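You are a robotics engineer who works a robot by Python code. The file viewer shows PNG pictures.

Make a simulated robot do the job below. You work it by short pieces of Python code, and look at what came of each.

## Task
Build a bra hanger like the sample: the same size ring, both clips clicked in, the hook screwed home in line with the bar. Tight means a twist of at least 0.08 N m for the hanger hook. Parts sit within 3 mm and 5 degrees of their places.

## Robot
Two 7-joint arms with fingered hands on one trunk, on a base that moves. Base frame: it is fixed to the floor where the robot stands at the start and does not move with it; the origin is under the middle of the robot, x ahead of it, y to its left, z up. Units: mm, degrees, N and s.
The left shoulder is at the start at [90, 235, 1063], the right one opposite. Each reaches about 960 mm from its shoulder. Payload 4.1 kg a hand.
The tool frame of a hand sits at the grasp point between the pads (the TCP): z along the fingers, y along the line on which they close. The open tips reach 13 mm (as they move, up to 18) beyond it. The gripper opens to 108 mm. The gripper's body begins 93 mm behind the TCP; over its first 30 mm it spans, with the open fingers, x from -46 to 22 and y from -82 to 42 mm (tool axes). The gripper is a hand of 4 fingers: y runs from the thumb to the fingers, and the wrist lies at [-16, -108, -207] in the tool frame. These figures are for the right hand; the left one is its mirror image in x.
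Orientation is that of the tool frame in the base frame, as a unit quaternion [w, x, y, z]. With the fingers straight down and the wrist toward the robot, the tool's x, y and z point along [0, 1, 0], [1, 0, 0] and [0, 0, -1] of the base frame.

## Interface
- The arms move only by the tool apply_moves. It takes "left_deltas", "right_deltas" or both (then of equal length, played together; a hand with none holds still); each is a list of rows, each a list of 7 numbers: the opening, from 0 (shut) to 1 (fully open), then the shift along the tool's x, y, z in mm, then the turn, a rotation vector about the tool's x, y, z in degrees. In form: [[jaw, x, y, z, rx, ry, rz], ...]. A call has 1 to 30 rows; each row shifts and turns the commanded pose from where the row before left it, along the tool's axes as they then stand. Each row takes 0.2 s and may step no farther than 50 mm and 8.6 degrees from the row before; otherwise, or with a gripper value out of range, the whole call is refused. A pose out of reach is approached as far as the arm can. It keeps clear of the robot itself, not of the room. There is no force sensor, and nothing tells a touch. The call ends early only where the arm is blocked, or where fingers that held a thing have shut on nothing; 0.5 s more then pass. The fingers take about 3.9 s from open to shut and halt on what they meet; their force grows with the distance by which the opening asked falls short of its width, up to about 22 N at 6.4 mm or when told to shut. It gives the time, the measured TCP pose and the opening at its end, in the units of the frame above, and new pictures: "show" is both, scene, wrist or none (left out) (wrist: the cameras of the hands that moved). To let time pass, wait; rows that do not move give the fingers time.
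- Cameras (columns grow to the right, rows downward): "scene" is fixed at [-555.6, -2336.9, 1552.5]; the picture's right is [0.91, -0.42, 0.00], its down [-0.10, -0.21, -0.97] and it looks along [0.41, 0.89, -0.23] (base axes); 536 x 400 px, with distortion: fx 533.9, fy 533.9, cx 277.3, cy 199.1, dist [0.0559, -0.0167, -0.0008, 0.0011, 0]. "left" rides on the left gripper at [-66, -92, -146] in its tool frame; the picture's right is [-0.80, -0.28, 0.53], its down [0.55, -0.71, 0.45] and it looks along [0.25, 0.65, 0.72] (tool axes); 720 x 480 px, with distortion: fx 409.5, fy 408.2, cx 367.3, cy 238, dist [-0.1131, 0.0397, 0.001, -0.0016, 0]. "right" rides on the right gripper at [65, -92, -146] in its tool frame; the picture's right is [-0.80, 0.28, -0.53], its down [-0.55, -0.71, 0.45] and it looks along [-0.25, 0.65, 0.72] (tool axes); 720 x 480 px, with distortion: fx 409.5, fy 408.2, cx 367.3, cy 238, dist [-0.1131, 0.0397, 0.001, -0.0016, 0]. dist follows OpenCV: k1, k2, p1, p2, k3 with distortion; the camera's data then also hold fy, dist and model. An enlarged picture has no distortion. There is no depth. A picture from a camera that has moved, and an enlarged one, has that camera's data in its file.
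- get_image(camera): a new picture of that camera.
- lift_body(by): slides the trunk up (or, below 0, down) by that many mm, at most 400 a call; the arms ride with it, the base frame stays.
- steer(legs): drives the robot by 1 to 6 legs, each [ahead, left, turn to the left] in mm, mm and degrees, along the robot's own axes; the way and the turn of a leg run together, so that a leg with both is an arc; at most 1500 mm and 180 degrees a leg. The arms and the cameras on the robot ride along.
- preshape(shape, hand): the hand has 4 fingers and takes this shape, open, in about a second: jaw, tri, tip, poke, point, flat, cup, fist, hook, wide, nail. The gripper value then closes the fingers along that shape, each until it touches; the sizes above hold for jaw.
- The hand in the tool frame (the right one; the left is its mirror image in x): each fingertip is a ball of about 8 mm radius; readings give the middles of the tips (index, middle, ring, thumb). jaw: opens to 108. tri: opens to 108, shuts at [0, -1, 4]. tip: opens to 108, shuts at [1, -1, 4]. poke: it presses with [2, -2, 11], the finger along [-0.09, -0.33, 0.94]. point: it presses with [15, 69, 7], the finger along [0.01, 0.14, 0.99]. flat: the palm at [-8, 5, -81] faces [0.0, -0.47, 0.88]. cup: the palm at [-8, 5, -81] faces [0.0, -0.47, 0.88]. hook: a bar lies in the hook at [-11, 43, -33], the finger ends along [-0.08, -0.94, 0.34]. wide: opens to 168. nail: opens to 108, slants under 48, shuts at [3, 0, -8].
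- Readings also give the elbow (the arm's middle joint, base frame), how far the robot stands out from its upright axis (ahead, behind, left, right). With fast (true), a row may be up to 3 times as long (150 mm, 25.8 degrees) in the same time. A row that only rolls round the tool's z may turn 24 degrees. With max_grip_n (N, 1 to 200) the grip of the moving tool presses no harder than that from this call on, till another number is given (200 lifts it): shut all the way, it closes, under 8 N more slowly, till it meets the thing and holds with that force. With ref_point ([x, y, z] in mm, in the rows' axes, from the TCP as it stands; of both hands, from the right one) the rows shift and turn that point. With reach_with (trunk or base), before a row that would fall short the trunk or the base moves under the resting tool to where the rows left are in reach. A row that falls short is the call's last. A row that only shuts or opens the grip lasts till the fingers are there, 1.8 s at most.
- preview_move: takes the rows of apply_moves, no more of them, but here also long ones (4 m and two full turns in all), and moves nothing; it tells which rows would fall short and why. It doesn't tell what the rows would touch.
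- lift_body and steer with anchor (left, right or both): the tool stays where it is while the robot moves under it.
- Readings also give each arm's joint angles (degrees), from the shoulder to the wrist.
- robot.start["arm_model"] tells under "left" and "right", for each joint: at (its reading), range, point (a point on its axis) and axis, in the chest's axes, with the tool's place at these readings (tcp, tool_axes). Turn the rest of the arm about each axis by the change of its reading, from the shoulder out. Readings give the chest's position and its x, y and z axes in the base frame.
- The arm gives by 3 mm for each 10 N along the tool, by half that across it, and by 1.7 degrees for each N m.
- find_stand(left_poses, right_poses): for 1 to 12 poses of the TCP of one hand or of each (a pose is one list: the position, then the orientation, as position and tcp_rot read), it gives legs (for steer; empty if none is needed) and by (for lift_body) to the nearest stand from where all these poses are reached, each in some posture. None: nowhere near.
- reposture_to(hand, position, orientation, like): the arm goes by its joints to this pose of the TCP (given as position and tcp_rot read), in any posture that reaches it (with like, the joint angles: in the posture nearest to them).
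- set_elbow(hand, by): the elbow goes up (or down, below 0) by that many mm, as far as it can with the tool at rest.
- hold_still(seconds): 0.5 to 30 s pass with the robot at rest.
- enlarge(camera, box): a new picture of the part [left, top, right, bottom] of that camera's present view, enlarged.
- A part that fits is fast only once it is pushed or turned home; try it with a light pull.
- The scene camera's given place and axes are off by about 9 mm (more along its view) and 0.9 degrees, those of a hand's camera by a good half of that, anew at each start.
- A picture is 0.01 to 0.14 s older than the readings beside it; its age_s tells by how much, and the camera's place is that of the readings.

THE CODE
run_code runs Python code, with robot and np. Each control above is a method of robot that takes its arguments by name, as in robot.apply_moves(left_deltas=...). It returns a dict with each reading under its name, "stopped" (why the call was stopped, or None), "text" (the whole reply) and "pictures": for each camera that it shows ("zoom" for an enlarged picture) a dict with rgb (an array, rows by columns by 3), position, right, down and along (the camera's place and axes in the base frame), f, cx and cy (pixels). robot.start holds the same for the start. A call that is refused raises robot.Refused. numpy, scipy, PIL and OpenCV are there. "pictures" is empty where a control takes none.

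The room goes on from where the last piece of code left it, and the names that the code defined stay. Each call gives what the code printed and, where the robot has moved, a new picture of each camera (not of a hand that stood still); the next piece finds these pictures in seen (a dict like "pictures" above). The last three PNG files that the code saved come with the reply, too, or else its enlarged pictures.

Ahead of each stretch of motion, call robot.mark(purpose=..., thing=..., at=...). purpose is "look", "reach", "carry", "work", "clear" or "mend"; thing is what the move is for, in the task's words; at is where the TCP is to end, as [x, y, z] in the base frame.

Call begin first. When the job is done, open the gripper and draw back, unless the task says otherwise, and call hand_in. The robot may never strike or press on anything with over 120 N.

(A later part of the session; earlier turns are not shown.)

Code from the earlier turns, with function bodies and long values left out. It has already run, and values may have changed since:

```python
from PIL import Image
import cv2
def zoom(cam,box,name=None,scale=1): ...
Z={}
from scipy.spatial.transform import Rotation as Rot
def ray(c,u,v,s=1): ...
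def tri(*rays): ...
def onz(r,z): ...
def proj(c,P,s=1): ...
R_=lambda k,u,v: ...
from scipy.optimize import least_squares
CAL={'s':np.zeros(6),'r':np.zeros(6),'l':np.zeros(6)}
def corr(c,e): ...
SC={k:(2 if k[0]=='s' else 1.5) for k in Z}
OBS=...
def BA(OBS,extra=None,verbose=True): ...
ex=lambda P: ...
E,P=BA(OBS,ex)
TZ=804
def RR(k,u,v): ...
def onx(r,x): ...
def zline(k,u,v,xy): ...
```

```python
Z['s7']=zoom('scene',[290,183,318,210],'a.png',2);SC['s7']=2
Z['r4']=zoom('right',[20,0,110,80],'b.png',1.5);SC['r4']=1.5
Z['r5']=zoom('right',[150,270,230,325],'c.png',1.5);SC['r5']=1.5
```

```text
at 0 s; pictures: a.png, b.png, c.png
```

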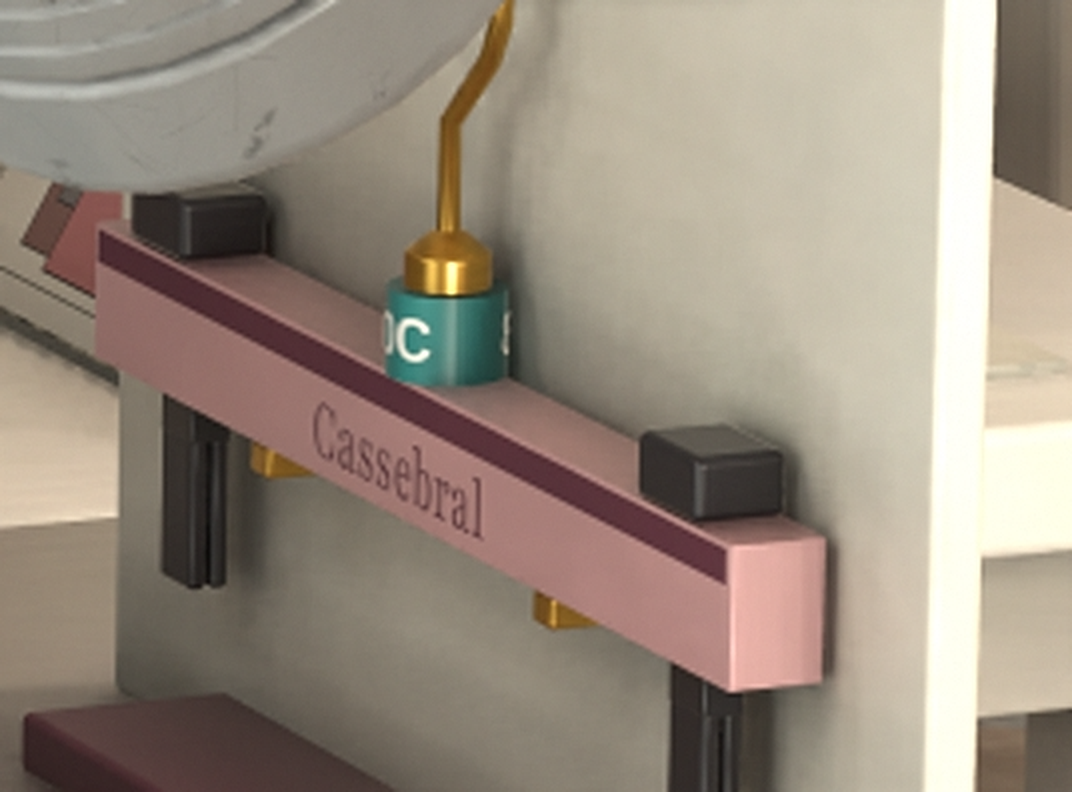

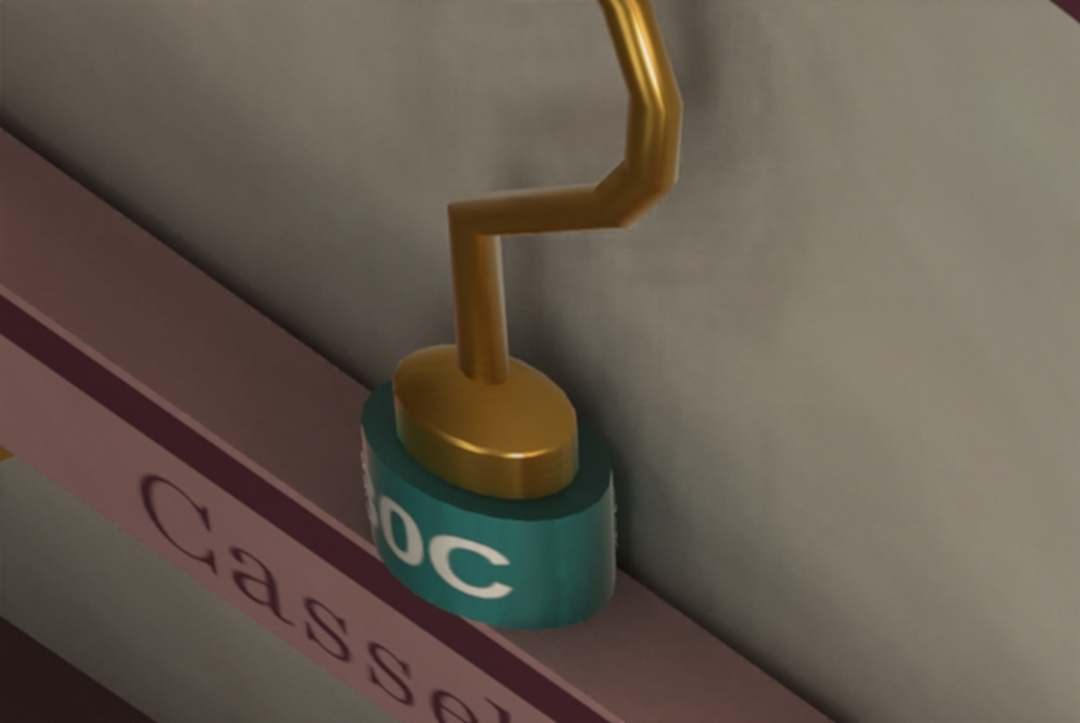

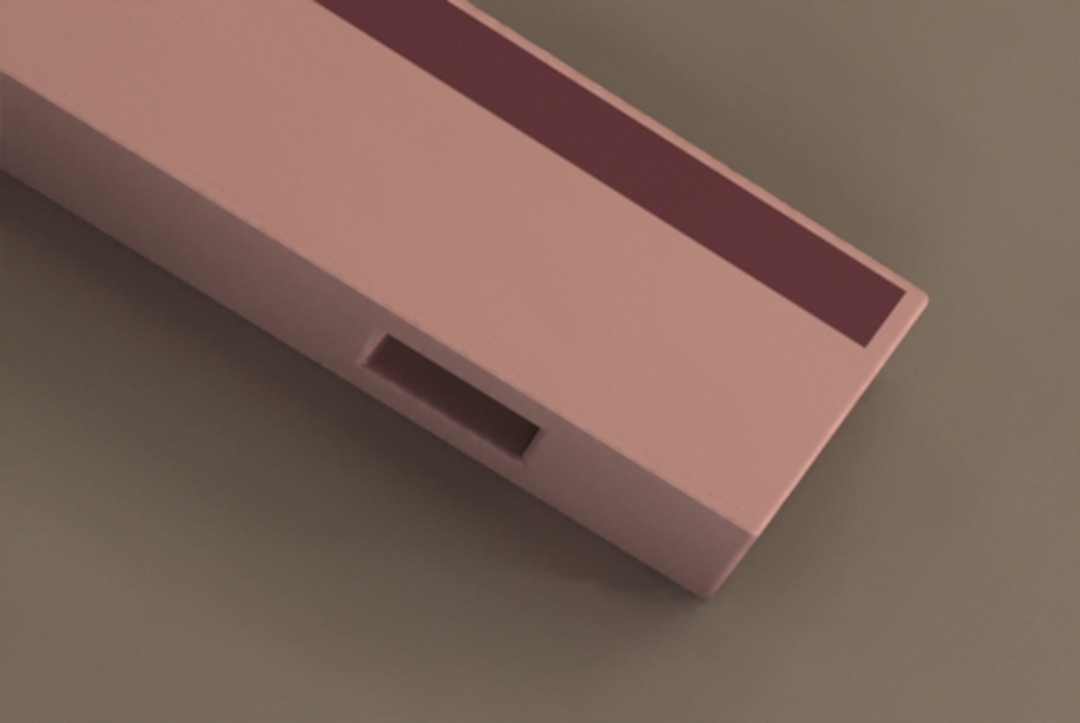

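```python
from scipy.spatial.transform import Slerp
from scipy.interpolate import PchipInterpolator
def unit(v): v=np.array(v,float); return v/np.linalg.norm(v)
def onplane(r,p,n):
    o,d=r; return o+d*np.dot(p-o,n)/np.dot(d,n)
ax=unit(P['bLtn']-P['bRtn']); nrm=np.cross(ax,[0,0,1])
for n,u,v in [('tn',755,535),('bn',706,599),('s1',387,333),('s2',541,429),('s3',521,458),('s4',365,363)]:
    q=onplane(RR('r5',u,v),P['bRtn'],nrm); print(n,q,round(np.dot(q-P['bRtn'],ax),2))
for n,k,u,v in [('L slot','l2',1033,541),('L slot r','r2',42,165),('L slot r b','r2',47,183)]:
    q=onplane(RR(k,u,v),P['bRtn'],nrm); print(n,q,round(np.dot(q-P['bRtn'],ax),2))
print('len',np.linalg.norm(P['bLtn']-P['bRtn']),np.degrees(np.arctan2(ax[0],ax[1])))
def q2R(q): return Rot.from_quat([q[1],q[2],q[3],q[0]]).as_matrix()
def R2q(R): q=Rot.from_matrix(R).as_quat(); return [float(q[3]),float(q[0]),float(q[1]),float(q[2])]
def rv(v): return Rot.from_rotvec(np.radians(np.array(v,float))).as_matrix()
def lg(R): return np.degrees(Rot.from_matrix(R).as_rotvec())
Rx=lambda a:rv([a,0,0]);Ry=lambda a:rv([0,a,0]);Rz=lambda a:rv([0,0,a])
R0=np.array([[0,1,0],[1,0,0],[0,0,-1.]]).T
ST=dict(robot.start)
AM=robot.start['arm_model']
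def fk(h,q,chest=None):
    m=AM[h];R=np.eye(3);t=np.zeros(3);pts=[];axs=[]
    for i in range(7):
        p=np.array(m['point'][i]);a=unit(m['axis'][i])
        pts.append(R@p+t);axs.append(R@a)
        Ri=rv(a*(q[i]-m['at'][i]));t=t+R@(p-Ri@p);R=R@Ri
    C=np.array(ST['chest axes']).T;c=np.array(ST['chest position']) if chest is None else np.array(chest)
    return C@(R@m['tcp']+t)+c, C@R@np.array(m['tool_axes']).T, np.array(pts)@C.T+c, np.array(axs)@C.T
def ik(h,p,R,q0=None,chest=None,w=0.02):
    q0=np.array(ST[h+'_joint angles'] if q0 is None else q0,float);rg=np.array(AM[h]['range'])
    def f(q):
        a,b,_,_=fk(h,q,chest);return np.concatenate([a-p,3*lg(b.T@R),w*(q-q0)])
    s=least_squares(f,np.clip(q0,rg[:,0]+2.1,rg[:,1]-2.1),bounds=(rg[:,0]+2,rg[:,1]-2),max_nfev=60)
    return s.x,np.linalg.norm(s.fun[:6])
for h in('left','right'):
    a,b,c,d=fk(h,ST[h+'_joint angles']);print(a,c)
def fs(l=None,r=None):
    kw={}
    if l: kw['left_poses']=[list(map(float,p))+R2q(R) for p,R in l]
    if r: kw['right_poses']=[list(map(float,p))+R2q(R) for p,R in r]
    return robot.find_stand(**kw)['text']
print(fs(r=[([522,-118,815],Rz(96)@R0),([690,-150,815],Rz(88)@R0),([610,-85,815],R0)]))
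print(fs(l=[([487,-19,815],Rz(-124)@R0),([610,-40,815],R0),([409,163,815],R0),([555,280,815],Rz(7)@Rx(45)@R0)]))
print(fs(r=[([520,-20,1000],Ry(-90)@R0)],l=[([520,25,1030],Rx(-45)@R0),([520,25,1090],R0),([520,25,1090],Rz(-120)@R0),([520,25,1090],Rz(60)@R0)]))
```

```text
tn [ 595.9 -171.9  821.7] -0.3
bn [ 595.9 -172.   804.3] -0.39
s1 [ 597.  -138.6  817.4] 33.01
s2 [ 596.5 -152.9  817.1] 18.66
s3 [ 596.6 -152.9  809.6] 18.72
s4 [ 597.1 -138.2  809.5] 33.35
L slot [604.4  75.  813.6] 246.67
L slot r [603.9  60.2 818.2] 231.88
L slot r b [603.9  60.1 809.6] 231.81
len 266.14528267294577 1.9720752458433117
[ 623.6  243.9 1065.5] [[  69.6  165.1 1049.5]
 [  89.7  234.7 1062.4]
 [ 172.   314.2 1052. ]
 [ 382.7  482.7 1046.6]
 [ 430.3  408.2 1112.3]
 [ 514.8  260.  1272.2]
 [ 548.   260.  1228.4]]
[ 510.  -224.9 1111.7] [[  69.6 -166.2 1049.4]
 [  91.2 -234.1 1068. ]
 [ 156.9 -325.9 1089.3]
 [ 327.  -523.2 1159.7]
 [ 380.1 -456.5 1229.7]
 [ 401.2 -241.3 1318.4]
 [ 434.4 -241.3 1274.5]]
legs: [[75.0, 0.0, 0.0]]
by: 0.0
legs: []
by: -100.0
legs: []
by: 0.0
at 0 s; pictures: scene
```

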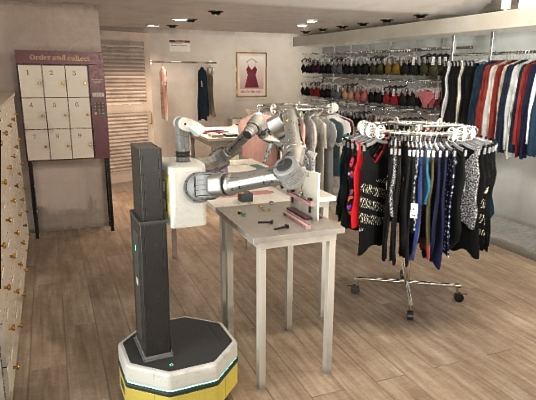

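```python
CMD={h:(np.array(ST[h+'_position'],float),q2R(ST[h+'_tcp_rot'])) for h in('left','right')}
JAW={'left':1.0,'right':1.0}
def path(h,wps,v=30,w=7,n=None,start=None,jaw0=None,ease=True):
    """wps: list of (p,R,jaw); returns list of (p,R,jaw) per row"""
    p0,Rs=CMD[h] if start is None else start
    Ps=[p0]+[np.array(a[0],float) for a in wps];Rl=[Rs]+[a[1] for a in wps]
    J=[JAW[h] if jaw0 is None else jaw0]
    for a in wps: J.append(a[2] if len(a)>2 and a[2] is not None else J[-1])
    vs=[a[3] if len(a)>3 else v for a in wps]
    T=np.cumsum([0]+[max(np.linalg.norm(Ps[i+1]-Ps[i])/vs[i],np.linalg.norm(lg(Rl[i].T@Rl[i+1]))/w,abs(J[i+1]-J[i])*19,1e-3) for i in range(len(wps))])
    N=n or int(np.ceil(T[-1]))+(1 if ease and T[-1]>2 else 0)
    wt=np.ones(N)
    if ease and N>3: wt[0]=wt[-1]=.5
    ts=np.clip(np.cumsum(wt)/wt.sum()*T[-1],0,T[-1])
    fp=PchipInterpolator(T,np.array(Ps));sl=Slerp(T,Rot.from_matrix(np.array(Rl)))
    return [(fp(t),sl(t).as_matrix(),float(np.interp(t,T,J))) for t in ts]
def rows(h,pp,start=None):
    p,R=CMD[h] if start is None else start;out=[]
    for a,b,j in pp:
        out.append([float(np.clip(j,0,1))]+[float(x) for x in R.T@(a-p)]+[float(x) for x in lg(R.T@b)]);p,R=a,b
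    return out
def prev(l=None,r=None):
    kw={}
    if l: kw['left_deltas']=rows('left',[(np.array(a[0],float),a[1],1) for a in l])
    if r: kw['right_deltas']=rows('right',[(np.array(a[0],float),a[1],1) for a in r])
    return robot.preview_move(**kw)
x=prev(r=[([522,-118,880],Rz(96)@R0),([522,-118,815],Rz(96)@R0),([560,-150,850],Rz(88)@R0),([620,-150,815],Rz(88)@R0),([660,-150,815],Rz(88)@R0),([690,-150,815],Rz(88)@R0)]);print(x['text'],x.keys())
x=prev(l=[([570,50,950],R0),([610,-40,815],R0),([540,-40,815],R0),([500,20,880],Rz(-60)@R0),([487,-19,860],Rz(-124)@R0),([487,-19,815],Rz(-124)@R0),([600,60,815],Rz(-90)@R0)]);print(x['text'])
def track(h,wps,q=None,chest=None,verbose=True):
    q=np.array(ST[h+'_joint angles'] if q is None else q);s=fk(h,q,chest)[:2]
    for a in wps:
        for p,R,j in path(h,[a],v=50,w=12,start=s): q,e=ik(h,p,R,q,chest,w=.05)
        s=(np.array(a[0],float),a[1])
        if verbose: print(np.array(a[0]),q,'err %.1f'%e,'elbow',fk(h,q,chest)[2][3])
    return q
track('right',[([522,-118,880],Rz(96)@R0),([522,-118,815],Rz(96)@R0),([560,-150,850],Rz(88)@R0),([620,-150,815],Rz(88)@R0),([660,-150,815],Rz(88)@R0),([690,-150,815],Rz(88)@R0)])
track('left',[([570,50,950],R0),([610,-40,815],R0),([540,-40,815],R0),([500,20,880],Rz(-60)@R0),([487,-19,860],Rz(-124)@R0),([487,-19,815],Rz(-124)@R0),([600,60,815],Rz(-90)@R0)])
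```

```text
right hand would fall short: row 1, 2, 3, 4, 5, 6 (row 1: joint 7 at its end (1 is at the shoulder); short by 120.0 mm and 46.0 degrees; another posture of the arm reaches the last pose; with reach_with the robot looks for a place from which the rows are in reach)
right fingertips at the last pose, as now bent (base frame): [[682.0, -88.0, 811.0], [701.0, -88.0, 811.0], [719.0, -89.0, 815.0], [694.0, -211.0, 813.0]] dict_keys(['stopped', 'text', 'right hand would fall short', 'right fingertips at the last pose, as now bent (base frame)', 'pictures'])
every row is in reach
left fingertips at the last pose, as now bent (base frame): [[590.0, -1.0, 812.0], [609.0, -2.0, 812.0], [627.0, -2.0, 816.0], [606.0, 121.0, 814.0]]
[ 522 -118  880] [ 133.8   44.6 -143.4  106.9 -162.   -36.2 -101.6] err 0.0 elbow [ 354.3 -315.7 1344.8]
[ 522 -118  815] [ 125.3   43.2 -141.2  106.5 -162.   -30.2 -106.2] err 0.0 elbow [ 389.6 -318.6 1302. ]
[ 560 -150  850] [ 128.4   45.7 -145.   101.8 -161.6  -34.2 -100.7] err 0.0 elbow [ 373.2 -331.6 1317.6]
[ 620 -150  815] [ 119.8   40.8 -143.2   87.7 -162.   -39.5 -101.1] err 0.0 elbow [ 412.2 -313.7 1269.8]
[ 660 -150  815] [ 116.6   37.5 -143.1   77.4 -162.   -45.5  -99.7] err 0.0 elbow [ 427.3 -298.5 1248.5]
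[ 690 -150  815] [ 113.8   34.7 -143.    68.7 -162.   -50.4  -98.4] err 0.0 elbow [ 438.8 -286.3 1228.6]
[570  50 950] [  71.3   38.1  -49.6  129.    53.  -113.    87. ] err 0.0 elbow [ 443.7  372.3 1003.8]
[610 -40 815] [  66.9   25.7  -65.9  112.3   35.6 -100.3   88.1] err 0.0 elbow [446.9 302.8 938.5]
[540 -40 815] [  64.6   25.   -67.2  124.    34.4 -109.5   95.2] err 0.0 elbow [440.6 302.3 921.3]
[500  20 880] [ 63.7  48.7 -53.4 135.9  65.4 -73.7  36.6] err 0.0 elbow [402.1 444.9 986.1]
[487 -19 860] [ 68.3  37.1 -49.9 113.6 106.4 -80.4 -37.3] err 0.0 elbow [439.6 371.9 982.5]
[487 -19 815] [ 64.7  36.3 -52.8 113.4 102.3 -78.4 -39.7] err 0.0 elbow [431.9 373.6 956.7]
[600  60 815] [ 61.1  45.4 -49.9 107.   92.1 -69.9 -23.5] err 0.0 elbow [403.9 432.4 963.4]
at 0 s; pictures: scene
```

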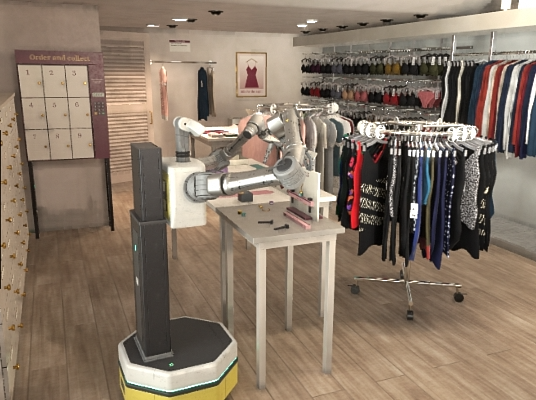

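```python
qf=np.array([84.1,72.1,-33.5,111.8,83.5,-104.9,55.1])
print(fk('right',qf)[:2])
W=[([500,-170,980],Rz(50)@R0),([522,-118,880],Rz(96)@R0),([522,-118,815],Rz(96)@R0),([620,-150,815],Rz(88)@R0),([660,-150,815],Rz(88)@R0),([690,-150,815],Rz(88)@R0),([600,-160,815],Rz(10)@R0),([550,-85,815],R0),([520,-50,1000],Ry(-45)@R0),([520,-20,1000],Ry(-90)@R0),([520,-20,1000],Rz(30)@Ry(-90)@R0),([520,-20,1000],Rz(60)@Ry(-90)@R0)]
track('right',W,q=qf)
print('present branch')
track('right',W[6:])
for yaw,lean in[(60,0),(70,0),(80,0),(96,15),(96,30),(96,-20)]:
    x=prev(r=[([500,-160,900],Rz(30)@R0),([522,-118,850],Rz(yaw)@Rx(-lean)@R0),([522,-118,815],Rz(yaw)@Rx(-lean)@R0)]);print(yaw,lean,x['text'].split('\n')[0])
x=prev(r=W[6:]);print(x['text'])
```

```text
(array([ 595.3, -299.4, 1176.4]), array([[-0.,  1.,  0.],
       [ 1.,  0., -0.],
       [-0.,  0., -1.]]))
[ 500 -170  980] [ 57.6  68.5 -27.6 138.7  87.8 -79.4  30.9] err 0.0 elbow [ 314.8 -546.2 1038.9]
[ 522 -118  880] [ 54.7  53.  -34.2 122.1 100.7 -80.9 -22. ] err 0.0 elbow [ 364.2 -486.   963.3]
[ 522 -118  815] [ 48.8  51.5 -37.9 121.8  94.2 -77.5 -25.8] err 0.0 elbow [ 348.5 -486.7  927.5]
[ 620 -150  815] [ 53.3  48.9 -37.9 103.8  93.9 -78.3 -32. ] err 0.0 elbow [ 371.3 -466.9  939.5]
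[ 660 -150  815] [ 57.   45.4 -38.7  93.9  94.3 -79.8 -37.3] err 0.0 elbow [ 391.9 -443.   946.4]
[ 690 -150  815] [ 60.   42.6 -39.3  85.7  94.6 -80.9 -41.6] err 0.0 elbow [ 407.6 -422.2  953.7]
[ 600 -160  815] [ 42.4  43.6 -39.9 127.3  36.1 -95.   56.4] err 0.0 elbow [ 339.2 -455.6  867. ]
[550 -85 815] [  45.9   31.8  -48.6  132.    26.3 -112.6   73.5] err 0.0 elbow [ 370.1 -381.4  841.7]
[ 520  -50 1000] [  38.9    0.3  -43.8  139.4  -38.8 -106.9   30.4] err 0.0 elbow [ 327.  -190.5  761. ]
[ 520  -20 1000] [ 31.6  21.6 -61.4 121.5 -83.2 -73.   77. ] err 0.0 elbow [ 295.3 -335.1  748.6]
[ 520  -20 1000] [ 34.5  42.9 -60.1 125.1 -80.9 -52.4 112.6] err 0.0 elbow [ 297.  -458.   822.4]
[ 520  -20 1000] [  59.3   61.2  -80.   115.1 -100.   -55.   170. ] err 0.4 elbow [ 346.7 -512.6  991.2]
present branch
[ 600 -160  815] [  59.1   57.7  -48.8  111.5 -125.9   77.5 -127.9] err 0.0 elbow [ 361.9 -498.3  994.3]
[550 -85 815] [  63.7   45.7  -51.7  118.9 -133.9   96.6 -106.3] err 0.0 elbow [ 410.  -430.4  977.9]
[ 520  -50 1000] [ 112.3   42.4  -86.7  142.  -145.8  111.8  -60.9] err 0.4 elbow [ 421.9 -319.  1249.7]
[ 520  -20 1000] [ 146.9  -21.  -139.9  123.1 -117.4  113.    14. ] err 20.4 elbow [ 259.    80.9 1231.1]
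[ 520  -20 1000] [ 148.7  -21.  -145.   133.3 -135.3  113.    31.1] err 57.5 elbow [ 253.6   81.  1237.3]
[ 520  -20 1000] [ 152.   -21.  -145.   137.5 -145.6  113.    41. ] err 117.0 elbow [ 238.5   84.1 1247.2]
60 0 right hand would fall short: row 2, 3 (row 2: joint 7 at its end (1 is at the shoulder); short by 12.0 mm and 5.0 degrees; another posture of the arm reaches the last pose; with reach_with the robot looks for a place from which the rows are in reach)
70 0 right hand would fall short: row 2, 3 (row 2: joint 7 at its end (1 is at the shoulder); short by 27.0 mm and 16.0 degrees; another posture of the arm reaches the last pose; with reach_with the robot looks for a place from which the rows are in reach)
80 0 right hand would fall short: row 2, 3 (row 2: joint 7 at its end (1 is at the shoulder); short by 35.0 mm and 26.0 degrees; another posture of the arm reaches the last pose; with reach_with the robot looks for a place from which the rows are in reach)
96 15 right hand would fall short: row 2, 3 (row 2: joint 7 at its end (1 is at the shoulder); short by 40.0 mm and 39.0 degrees; another posture of the arm reaches the last pose; with reach_with the robot looks for a place from which the rows are in reach)
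96 30 every row is in reach
96 -20 right hand would fall short: row 2, 3 (row 2: joint 7 at its end (1 is at the shoulder); short by 46.0 mm and 46.0 degrees; another posture of the arm reaches the last pose; with reach_with the robot looks for a place from which the rows are in reach)
right hand would fall short: row 4, 5, 6 (row 4: the arm would meet the robot's body; short by 20.0 mm and 28.0 degrees; another posture of the arm reaches the last pose; with reach_with the robot looks for a place from which the rows are in reach)
right fingertips at the last pose, as now bent (base frame): [[512.0, -12.0, 1061.0], [529.0, -21.0, 1062.0], [542.0, -34.0, 1062.0], [526.0, -22.0, 939.0]]
at 0 s; pictures: scene
```

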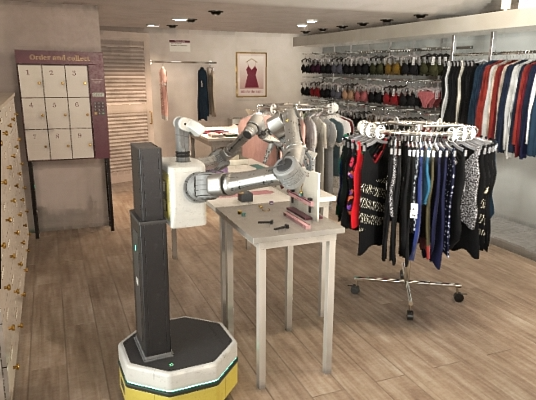

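```python
z=zoom('scene',[170,95,330,205],'a.png',2)
import io,contextlib
def short(x): return ' | '.join(l for l in x['text'].split('\n') if 'fingertips' not in l)[:170]
for pos in ([560,-20,1000],[620,-20,1000],[660,-20,1000],[720,-20,1000],[620,-80,1060],[720,-100,1060]):
  for yaw in (-35,0,30,55):
    x=prev(r=[([550,-85,815],R0),([560,-70,950],Ry(-30)@R0),(pos,Rz(yaw)@Ry(-90)@R0)]);print(pos,yaw,short(x))
```

```text
[560, -20, 1000] -35 right hand would fall short: row 3 (row 3: the arm would meet the robot's body; short by 34.0 mm and 33.0 degrees; another posture of the arm reaches the last pose; with 
[560, -20, 1000] 0 right hand would fall short: row 3 (row 3: the arm would meet the robot's body; short by 31.0 mm and 26.0 degrees; another posture of the arm reaches the last pose; with 
[560, -20, 1000] 30 right hand would fall short: row 3 (row 3: the arm would meet the robot's body; short by 35.0 mm and 33.0 degrees; another posture of the arm reaches the last pose; with 
[560, -20, 1000] 55 right hand would fall short: row 3 (row 3: joint 4, 5 at its end (1 is at the shoulder); short by 54.0 mm and 61.0 degrees; another posture of the arm reaches the last po
[620, -20, 1000] -35 right hand would fall short: row 3 (row 3: the arm would meet the robot's body; short by 38.0 mm and 29.0 degrees; another posture of the arm reaches the last pose; with 
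[620, -20, 1000] 0 right hand would fall short: row 3 (row 3: the arm would meet the robot's body; short by 32.0 mm and 20.0 degrees; another posture of the arm reaches the last pose; with 
[620, -20, 1000] 30 right hand would fall short: row 3 (row 3: the arm would meet the robot's body; short by 50.0 mm and 35.0 degrees; another posture of the arm reaches the last pose; with 
[620, -20, 1000] 55 right hand would fall short: row 3 (row 3: joint 5 at its end (1 is at the shoulder); short by 71.0 mm and 62.0 degrees; another posture of the arm reaches the last pose;
[660, -20, 1000] -35 right hand would fall short: row 3 (row 3: the arm would meet the robot's body; short by 43.0 mm and 24.0 degrees; another posture of the arm reaches the last pose; with 
[660, -20, 1000] 0 right hand would fall short: row 3 (row 3: the arm would meet the robot's body; short by 31.0 mm and 15.0 degrees; another posture of the arm reaches the last pose; with 
[660, -20, 1000] 30 right hand would fall short: row 3 (row 3: the arm would meet the robot's body; short by 69.0 mm and 37.0 degrees; another posture of the arm reaches the last pose; with 
[660, -20, 1000] 55 right hand would fall short: row 3 (row 3: joint 5 at its end (1 is at the shoulder); short by 94.0 mm and 61.0 degrees; another posture of the arm reaches the last pose;
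[720, -20, 1000] -35 right hand would fall short: row 3 (row 3: the arm would meet the robot's body; short by 40.0 mm and 16.0 degrees; another posture of the arm reaches the last pose; with 
[720, -20, 1000] 0 right hand would fall short: row 3 (row 3: the arm would meet the robot's body; short by 5.0 mm and 2.0 degrees; another posture of the arm reaches the last pose; with re
[720, -20, 1000] 30 right hand would fall short: row 3 (row 3: the arm would meet the robot's body; short by 104.0 mm and 39.0 degrees; another posture of the arm reaches the last pose; with
[720, -20, 1000] 55 right hand would fall short: row 3 (row 3: joint 5 at its end (1 is at the shoulder); short by 135.0 mm and 62.0 degrees; another posture of the arm reaches the last pose
[620, -80, 1060] -35 right hand would fall short: row 3 (row 3: the arm would meet the robot's body; short by 41.0 mm and 22.0 degrees; another posture of the arm reaches the last pose; with 
[620, -80, 1060] 0 right hand would fall short: row 3 (row 3: the arm would meet the robot's body; short by 33.0 mm and 16.0 degrees; another posture of the arm reaches the last pose; with 
[620, -80, 1060] 30 right hand would fall short: row 3 (row 3: the arm would meet the robot's body; short by 73.0 mm and 38.0 degrees; another posture of the arm reaches the last pose; with 
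[620, -80, 1060] 55 right hand would fall short: row 3 (row 3: joint 4, 5 at its end (1 is at the shoulder); short by 92.0 mm and 59.0 degrees; another posture of the arm reaches the last po
[720, -100, 1060] -35 right hand would fall short: row 3 (row 3: the arm would meet the robot's body; short by 14.0 mm and 5.0 degrees; another posture of the arm reaches the last pose; with r
[720, -100, 1060] 0 right hand would fall short: row 3 (row 3: joint 3, 5 at its end (1 is at the shoulder); short by 17.0 mm and 5.0 degrees; another posture of the arm reaches the last pos
[720, -100, 1060] 30 right hand would fall short: row 3 (row 3: joint 3, 5 at its end (1 is at the shoulder); short by 124.0 mm and 42.0 degrees; another posture of the arm reaches the last p
[720, -100, 1060] 55 every row is in reach
at 0 s; pictures: scene, a.png
```

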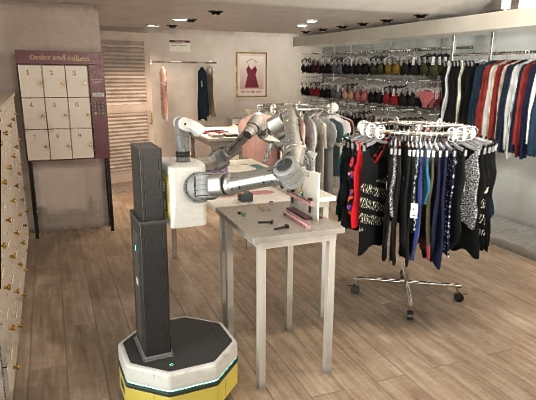

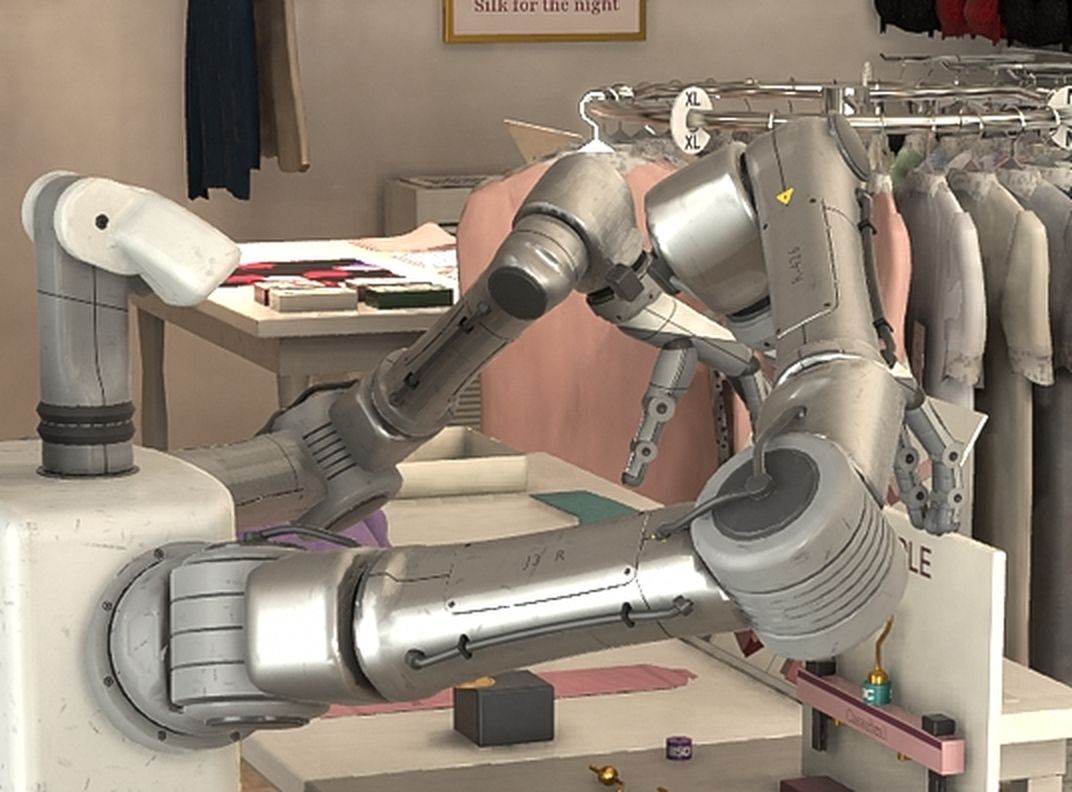

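```python
def short(x): return ' | '.join(l for l in x['text'].split('\n') if 'fingertips' not in l)[:260]
def dirs(a): return Rz(a)@np.array([1.,0,0]),Rz(a)@np.array([0,1.,0])
cB=np.array([548,-42,815.]);uB,aB=dirs(20)
cA=np.array([548,-42,815.]);uA,aA=dirs(-40)
print(short(prev(l=[([540,50,980],Rz(-45)@R0),([522,-118,870],Rz(-84)@R0),([522,-118,815],Rz(-84)@R0),([540,100,870],Rz(-70)@R0),(cB+107*aB+84*uB,Rz(-70)@R0),(cB+107*aB+20*uB,Rz(-70)@R0),(cB+119*aB,Rz(8)@R0),(cB+20*aB,Rz(20)@R0),(cA+20*aA,Rz(-40)@R0),([540,0,900],Rz(-20)@Ry(-50)@R0),([409,163,815],R0),([510,-30,875],Rz(-20)@R0),([555,280,815],Rz(7)@Rx(45)@R0),([510,-30,890],Rz(20)@Rx(-45)@R0),([510,-30,890],Rz(-40)@Rx(-45)@R0),([510,-30,940],Rz(-10)@R0),([510,-30,940],Rz(-150)@R0)])))
for lean in (0,15):
  print(short(prev(r=[([612,-60,815],Rz(-2)@R0),(cB-20*aB,Rz(20)@R0),([487,-19,850],Rz(56)@Rx(-lean)@R0),([487,-19,815],Rz(56)@Rx(-lean)@R0),(cA-107*aA+84*uA,Rz(50)@Rx(-lean)@R0),(cA-107*aA+20*uA,Rz(50)@Rx(-lean)@R0),(cA-119*aA,Rz(-28)@R0),([500,-113,900],Rz(-20)@Ry(40)@R0),([545,-128,855],Rz(20)@R0)])))
```

```text
left hand would fall short: row 11, 12, 13, 14, 15, 16, 17 (row 11: the arm would meet the robot's body; short by 155.0 mm and 37.0 degrees; another posture of the arm reaches the last pose; with reach_with the robot looks for a place from which the rows are i
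every row is in reach
every row is in reach
at 0 s; pictures: scene
```

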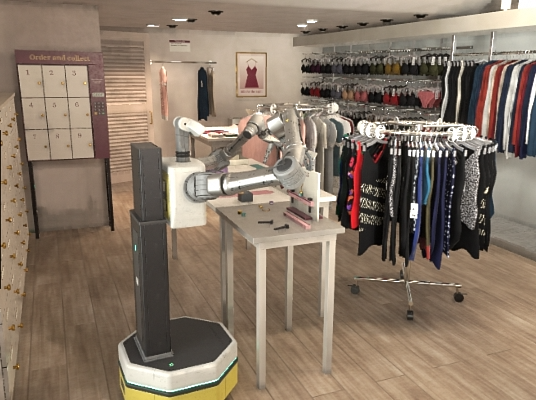

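```python
print(short(prev(l=[([540,0,900],Rz(-20)@Ry(-50)@R0),([409,163,850],Rz(-50)@R0),([409,163,815],Rz(-50)@R0),([510,-30,875],Rz(-30)@R0),([555,280,815],Rz(7)@Rx(45)@R0),([510,-30,890],Rz(20)@Rx(-45)@R0),([510,-30,890],Rz(-40)@Rx(-45)@R0),([510,-30,940],Rz(-10)@R0),([510,-30,940],Rz(-150)@R0)])))
def upd(r,show=True):
    for k,v in r.items():
        if k not in('pictures','text'): ST[k]=v
    if r.get('stopped'): print('STOPPED',r['stopped'])
    return r
robot.mark(purpose='reach',thing='first clip',at=[522,-118,819])
r=upd(robot.preshape(shape='tip',hand='left'));print(r['text'])
z=zoom('scene',[245,120,300,175],'a.png',2)
```

```text
left hand would fall short: row 2, 3, 4 (row 2: joint 4 at its end (1 is at the shoulder); short by 177.0 mm and 47.0 degrees; another posture of the arm reaches the last pose; with reach_with the robot looks for a place from which the rows are in reach)
time_s: 0.9
left_position: [628.7, 244.0, 1063.4]
left_tcp_rot: [-0.001, 0.707, 0.708, 0.0]
left_width: 103.8
left_shape: tip
left_fingertips: [[-0.9, 60.0, 3.4], [9.9, -4.0, -45.8], [26.9, -6.2, -57.4], [6.9, -60.3, 2.3]]
left_joint angles: [67.9, 56.6, -26.3, 118.7, 65.6, -109.9, 59.2]
left_elbow: [380.8, 482.6, 1047.4]
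right_position: [515.7, -224.7, 1110.8]
right_tcp_rot: [-0.001, 0.707, 0.707, -0.001]
right_width: 107.8
right_shape: jaw
right_fingertips: [[8.8, 60.6, 4.6], [-10.1, 61.4, 3.9], [-26.9, 61.7, 0.0], [-6.7, -60.8, 2.4]]
right_joint angles: [84.2, 72.0, -33.5, 111.7, -96.5, 105.0, -124.9]
right_elbow: [329.8, -520.1, 1161.6]
trunk travel left (down, up): [-556.0, 384.0]
robot x, y, heading: [1.8, 0.3, 0.1]
stands out: [698.0, 289.0, 564.0, 603.0]
chest position: [3.8, -0.7, 1049.1]
chest axes: [[1.0, 0.0, -0.004], [0.0, 1.0, 0.0001], [0.004, -0.0001, 1.0]]
at 1 s; pictures: scene, left, a.png
```

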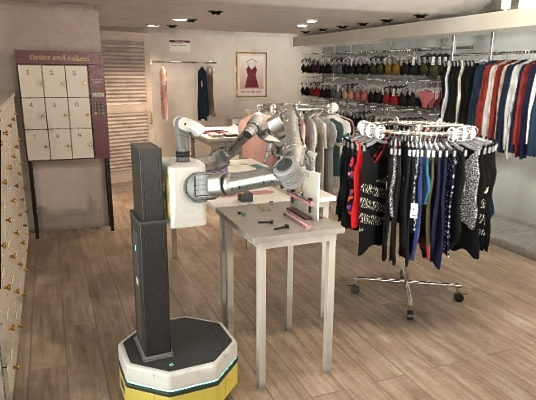

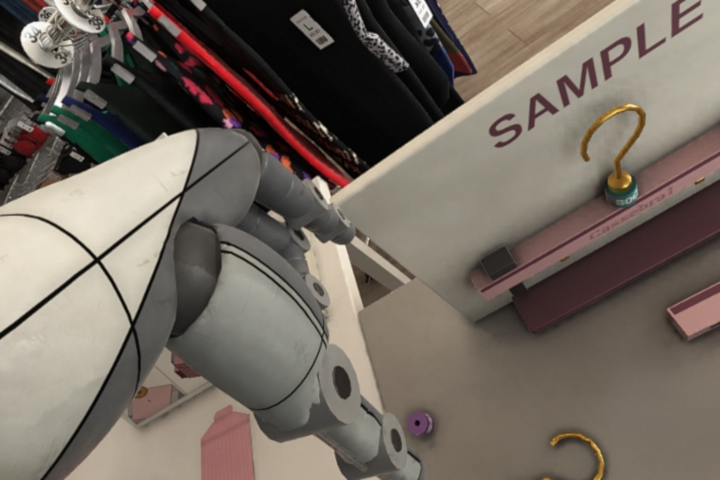

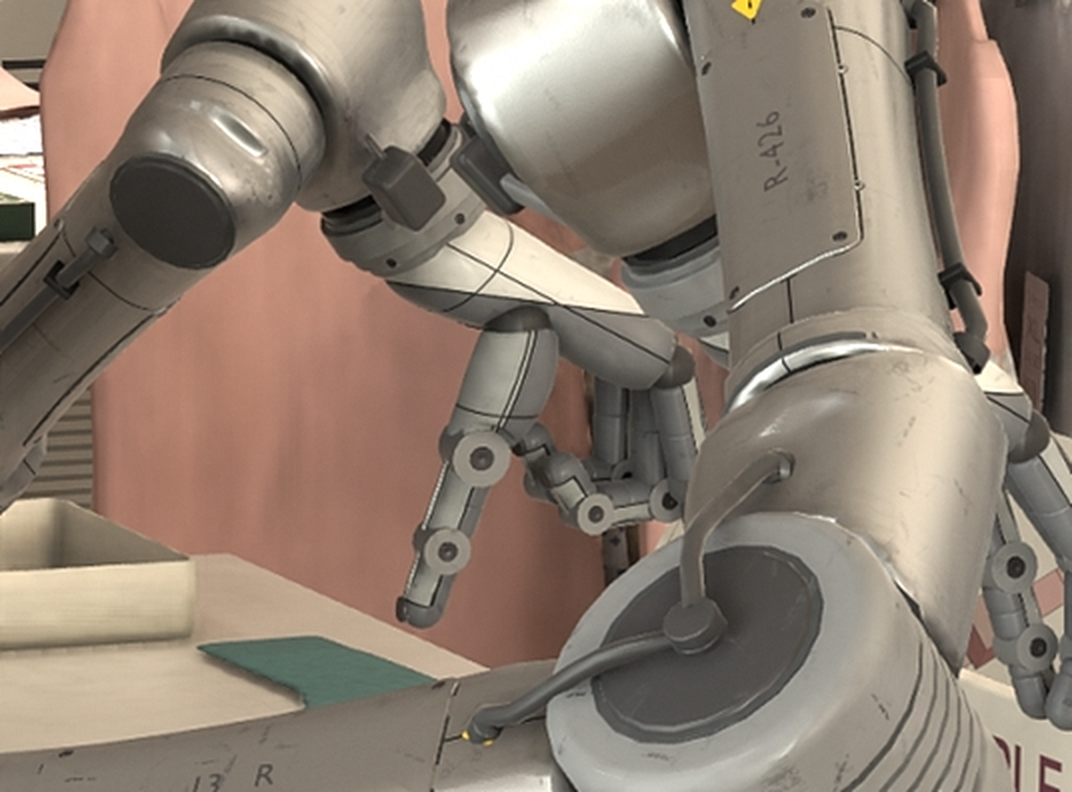

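```python
def go(l=None,r=None,v=35,w=7,n=None,grip=None,quiet=False,ease=True,lp=None,rp=None):
    pl=lp or (path('left',l,v,w,n,ease=ease) if l else None);pr=rp or (path('right',r,v,w,n,ease=ease) if r else None)
    if pl and pr:
        N=max(len(pl),len(pr))
        pl=path('left',l,v,w,N,ease=ease) if l else pl+[pl[-1]]*(N-len(pl))
        pr=path('right',r,v,w,N,ease=ease) if r else pr+[pr[-1]]*(N-len(pr))
    N=len(pl or pr)
    for i in range(0,N,30):
        kw={}
        if pl: kw['left_deltas']=rows('left',pl[i:i+30])
        if pr: kw['right_deltas']=rows('right',pr[i:i+30])
        if grip: kw['max_grip_n']=grip
        x=upd(robot.apply_moves(**kw))
        for h,pp in(('left',pl),('right',pr)):
            if pp:
                e=pp[min(i+30,N)-1];CMD[h]=(np.array(e[0],float),e[1]);JAW[h]=e[2]
        if x.get('stopped') or 'short' in x['text']:
            print(x['text']);break
    if not quiet:
        for h,pp in(('left',pl),('right',pr)):
            if pp: stat(h)
    return x
def meas(h): return np.array(ST[h+'_position'],float),q2R(ST[h+'_tcp_rot'])
def tips(h):
    p,R=meas(h);return np.array(ST[h+'_fingertips'])@R.T+p
def stat(h):
    p,R=meas(h)
    print('t',ST['time_s'],h,'pos',p,'err',p-CMD[h][0],'rot err',np.round(lg(R@CMD[h][1].T),2).tolist(),'w',ST[h+'_width'],'\n  q',ST[h+'_joint angles'],'elbow',ST[h+'_elbow'],'chest',ST['chest position'],'\n  tips',ST[h+'_fingertips'])
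CMD={h:meas(h) for h in('left','right')}
go(l=[([570,110,1040],Rz(-30)@R0,0.8),([522,-100,920],Rz(-78)@R0,0.47),([521,-118,875],Rz(-84.2)@R0,0.42)])
```

```text
t 4.9 left pos [ 518.7 -117.3  875.5] err [-2.3  0.7  0.5] rot err [-0.12, 0.11, 0.04] w 46.4 
  q [68.5, 26.4, -51.8, 115.5, 73.7, -75.7, 10.7] elbow [454.1, 304.6, 957.3] chest [4.5, -2.3, 1048.9] 
  tips [[-0.6, 29.9, 4.1], [10.2, -4.1, -50.3], [26.7, -8.1, -60.5], [3.5, -30.9, 3.2]]
at 5 s; pictures: scene, left
```

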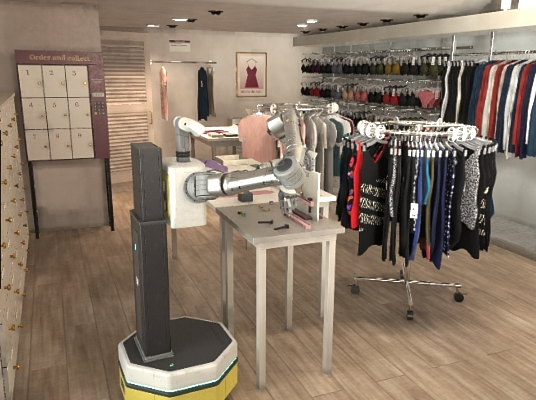

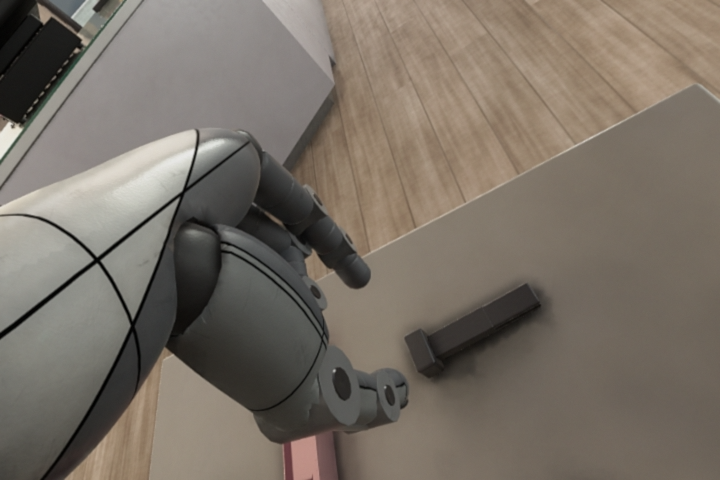

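```python
POSE={}
def Zm(k,box,name=None,gamma=1.0):
    cam={'s':'scene','l':'left','r':'right'}[k[0]]
    z=robot.enlarge(camera=cam,box=[int(round(b)) for b in box])['pictures']['zoom'];Z[k]=z;SC[k]=2 if k[0]=='s' else 1.5
    POSE[k]={h:meas(h) for h in('left','right')};POSE[k]['tips']={h:tips(h) for h in('left','right')}
    if name: show(k,name,gamma=gamma)
    return z
def C(k): return corr(Z[k],CAL[k[0]])
def show(k,name,segs=None,pts=None,gamma=1.0,balls=None):
    z=Z[k];s=SC[k];im=z['rgb']
    if gamma!=1: im=(255*(im/255.)**gamma).astype(np.uint8)
    im=cv2.resize(im,None,fx=s,fy=s,interpolation=cv2.INTER_CUBIC);c=C(k)
    I=lambda a:tuple(int(round(16*x)) for x in np.clip(a,-5000,5000))
    for a,b in (segs if segs is not None else []):
        u=proj(c,np.array([a,b]),s);cv2.line(im,I(u[0]),I(u[1]),(0,255,0),1,cv2.LINE_AA,4)
    for a in (pts if pts is not None else []): cv2.circle(im,I(proj(c,a,s)[0]),40,(255,0,0),-1,cv2.LINE_AA,4)
    for a in (balls if balls is not None else []):
        d=unit(a-c['position']);e1=unit(np.cross(d,[0.1,0.2,1]));e2=np.cross(d,e1)
        for t in np.linspace(0,2*np.pi,40): cv2.circle(im,I(proj(c,a+8*(e1*np.cos(t)+e2*np.sin(t)),s)[0]),16,(0,255,255),-1,cv2.LINE_AA,4)
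    Image.fromarray(im).save(name)
def full(cam):
    r=robot.get_image(camera=cam);return r['pictures'][cam]
def Zat(k,Pw,half,name=None,gamma=1.0):
    cam={'s':'scene','l':'left','r':'right'}[k[0]]
    c=corr(full(cam),CAL[k[0]]);u,v=proj(c,np.array(Pw,float))[0];W,H=(536,400) if k[0]=='s' else (720,480)
    hh=half*H/W;u=np.clip(u,half,W-half);v=np.clip(v,hh,H-hh)
    return Zm(k,[u-half,v-hh,u+half,v+hh],name,gamma)
print(robot.get_image(camera='left')['text'])
Zm('l4',[395,275,560,385],'a.png',0.7)
Zm('l5',[240,235,520,420]);show('l5','b.png',balls=tips('left')[[0,3]],gamma=.7)
Zat('s8',[520,-118,850],16);show('s8','c.png',balls=tips('left')[[0,3]])
print(Z['l4']['position'], meas('left')[1].T@(Z['l4']['position']-meas('left')[0]))
```

```text
taken
[ 445.8  -32.9 1022.5] [ -64.2  -91.1 -147. ]
at 5 s; pictures: a.png, b.png, c.png
```

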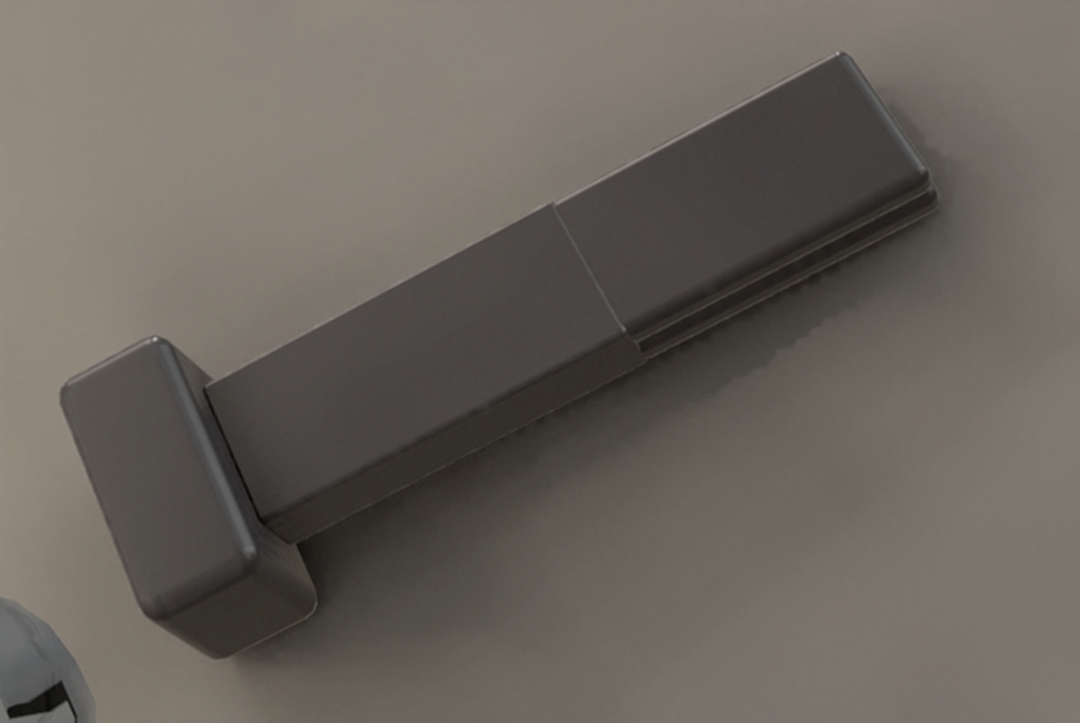

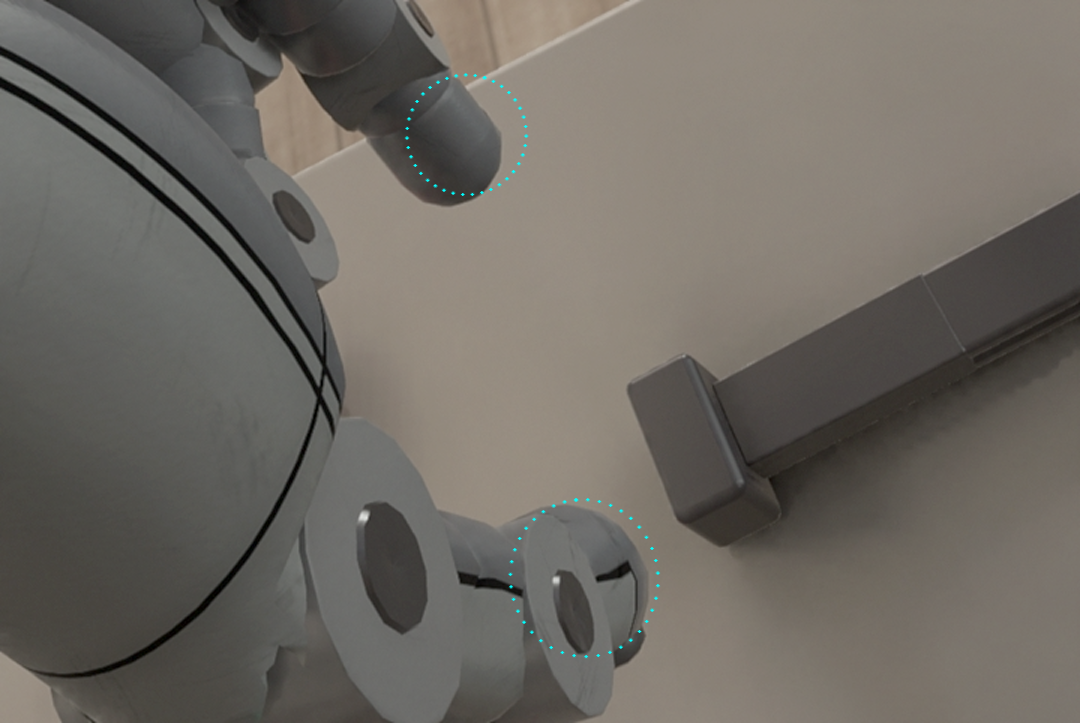

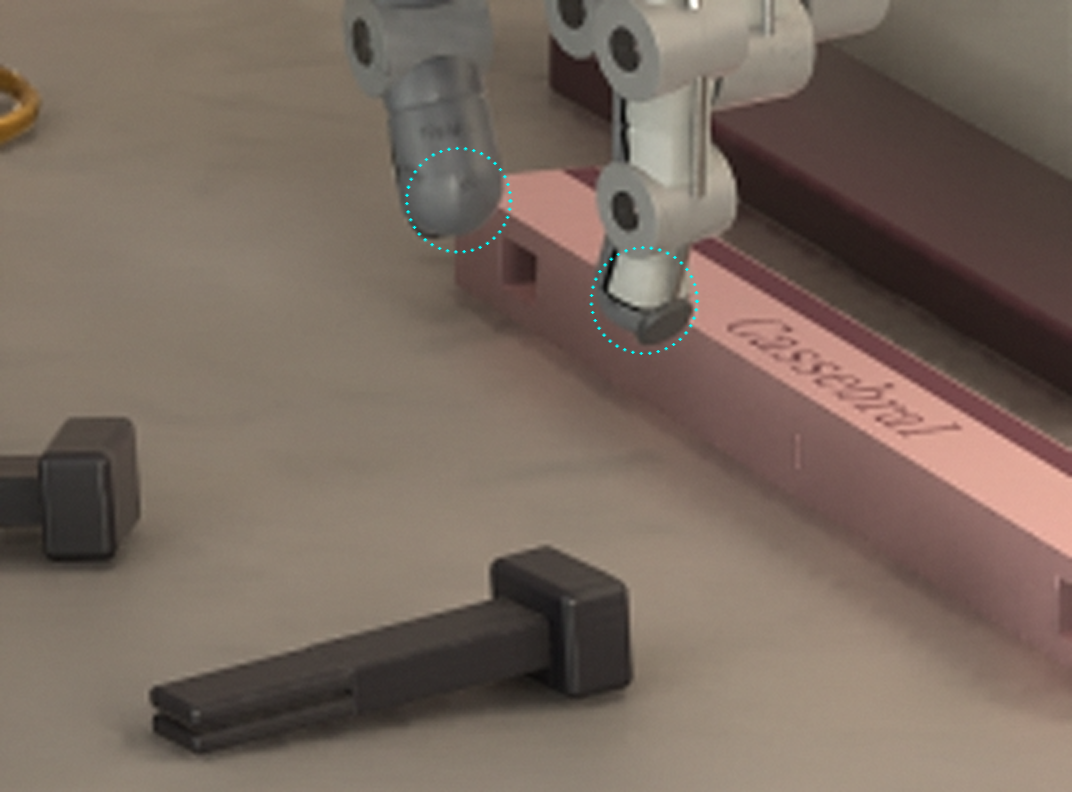

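```python
r=upd(robot.hold_still(seconds=0.5));stat('left');stat('right');print(r['robot x, y, heading'])
for h in('left','right'):
    c=full(h);p,R=meas(h)
    print(h,c['position'],R.T@(c['position']-p),np.round(R.T@np.stack([c['right'],c['down'],c['along']],1),4).tolist())
    c=robot.start['pictures'][h];p,R=np.array(robot.start[h+'_position']),q2R(robot.start[h+'_tcp_rot'])
    print(' start',c['position'],R.T@(c['position']-p),np.round(R.T@np.stack([c['right'],c['down'],c['along']],1),4).tolist())
print(ST['left_tcp_rot'],ST['left_position'])
```

```text
t 5.4 left pos [ 518.7 -117.3  875.6] err [-2.3  0.7  0.6] rot err [-0.12, 0.11, 0.04] w 46.4 
  q [68.5, 26.4, -51.8, 115.5, 73.7, -75.7, 10.7] elbow [454.1, 304.6, 957.3] chest [4.6, -2.3, 1048.8] 
  tips [[-0.6, 29.9, 4.1], [10.2, -4.1, -50.3], [26.7, -8.1, -60.5], [3.5, -30.9, 3.2]]
t 5.4 right pos [ 515.  -226.  1110.6] err [-0.7 -1.3 -0.2] rot err [0.16, -0.0, -0.0] w 107.8 
  q [84.1, 72.1, -33.5, 111.8, -96.5, 104.9, -124.9] elbow [327.2, -520.8, 1161.5] chest [4.6, -2.3, 1048.8] 
  tips [[8.8, 60.6, 4.6], [-10.1, 61.4, 3.9], [-26.9, 61.7, 0.0], [-6.7, -60.8, 2.4]]
[1.8, 0.3, 0.1]
left [ 445.8  -33.  1022.6] [ -64.2  -91.  -147. ] [[-0.7991, 0.5469, 0.2492], [-0.2809, -0.7064, 0.6498], [0.5314, 0.4493, 0.7182]]
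 start [ 536.6  178.  1210.7] [ -65.5  -92.1 -147.4] [[-0.7989, 0.5479, 0.2484], [-0.2827, -0.7064, 0.6489], [0.531, 0.4481, 0.7192]]
right [ 424.  -160.5 1255.5] [  65.9  -91.4 -144.5] [[-0.796, -0.5518, -0.2489], [0.285, -0.7044, 0.65], [-0.534, 0.4464, 0.7181]]
 start [ 422.8 -157.7 1255.4] [  67.2  -93.  -144.5] [[-0.7971, -0.5503, -0.2486], [0.2839, -0.7049, 0.6501], [-0.533, 0.4476, 0.7181]]
[0.001, 0.999, 0.051, -0.001] [518.7, -117.3, 875.6]
at 5 s; pictures: scene
```

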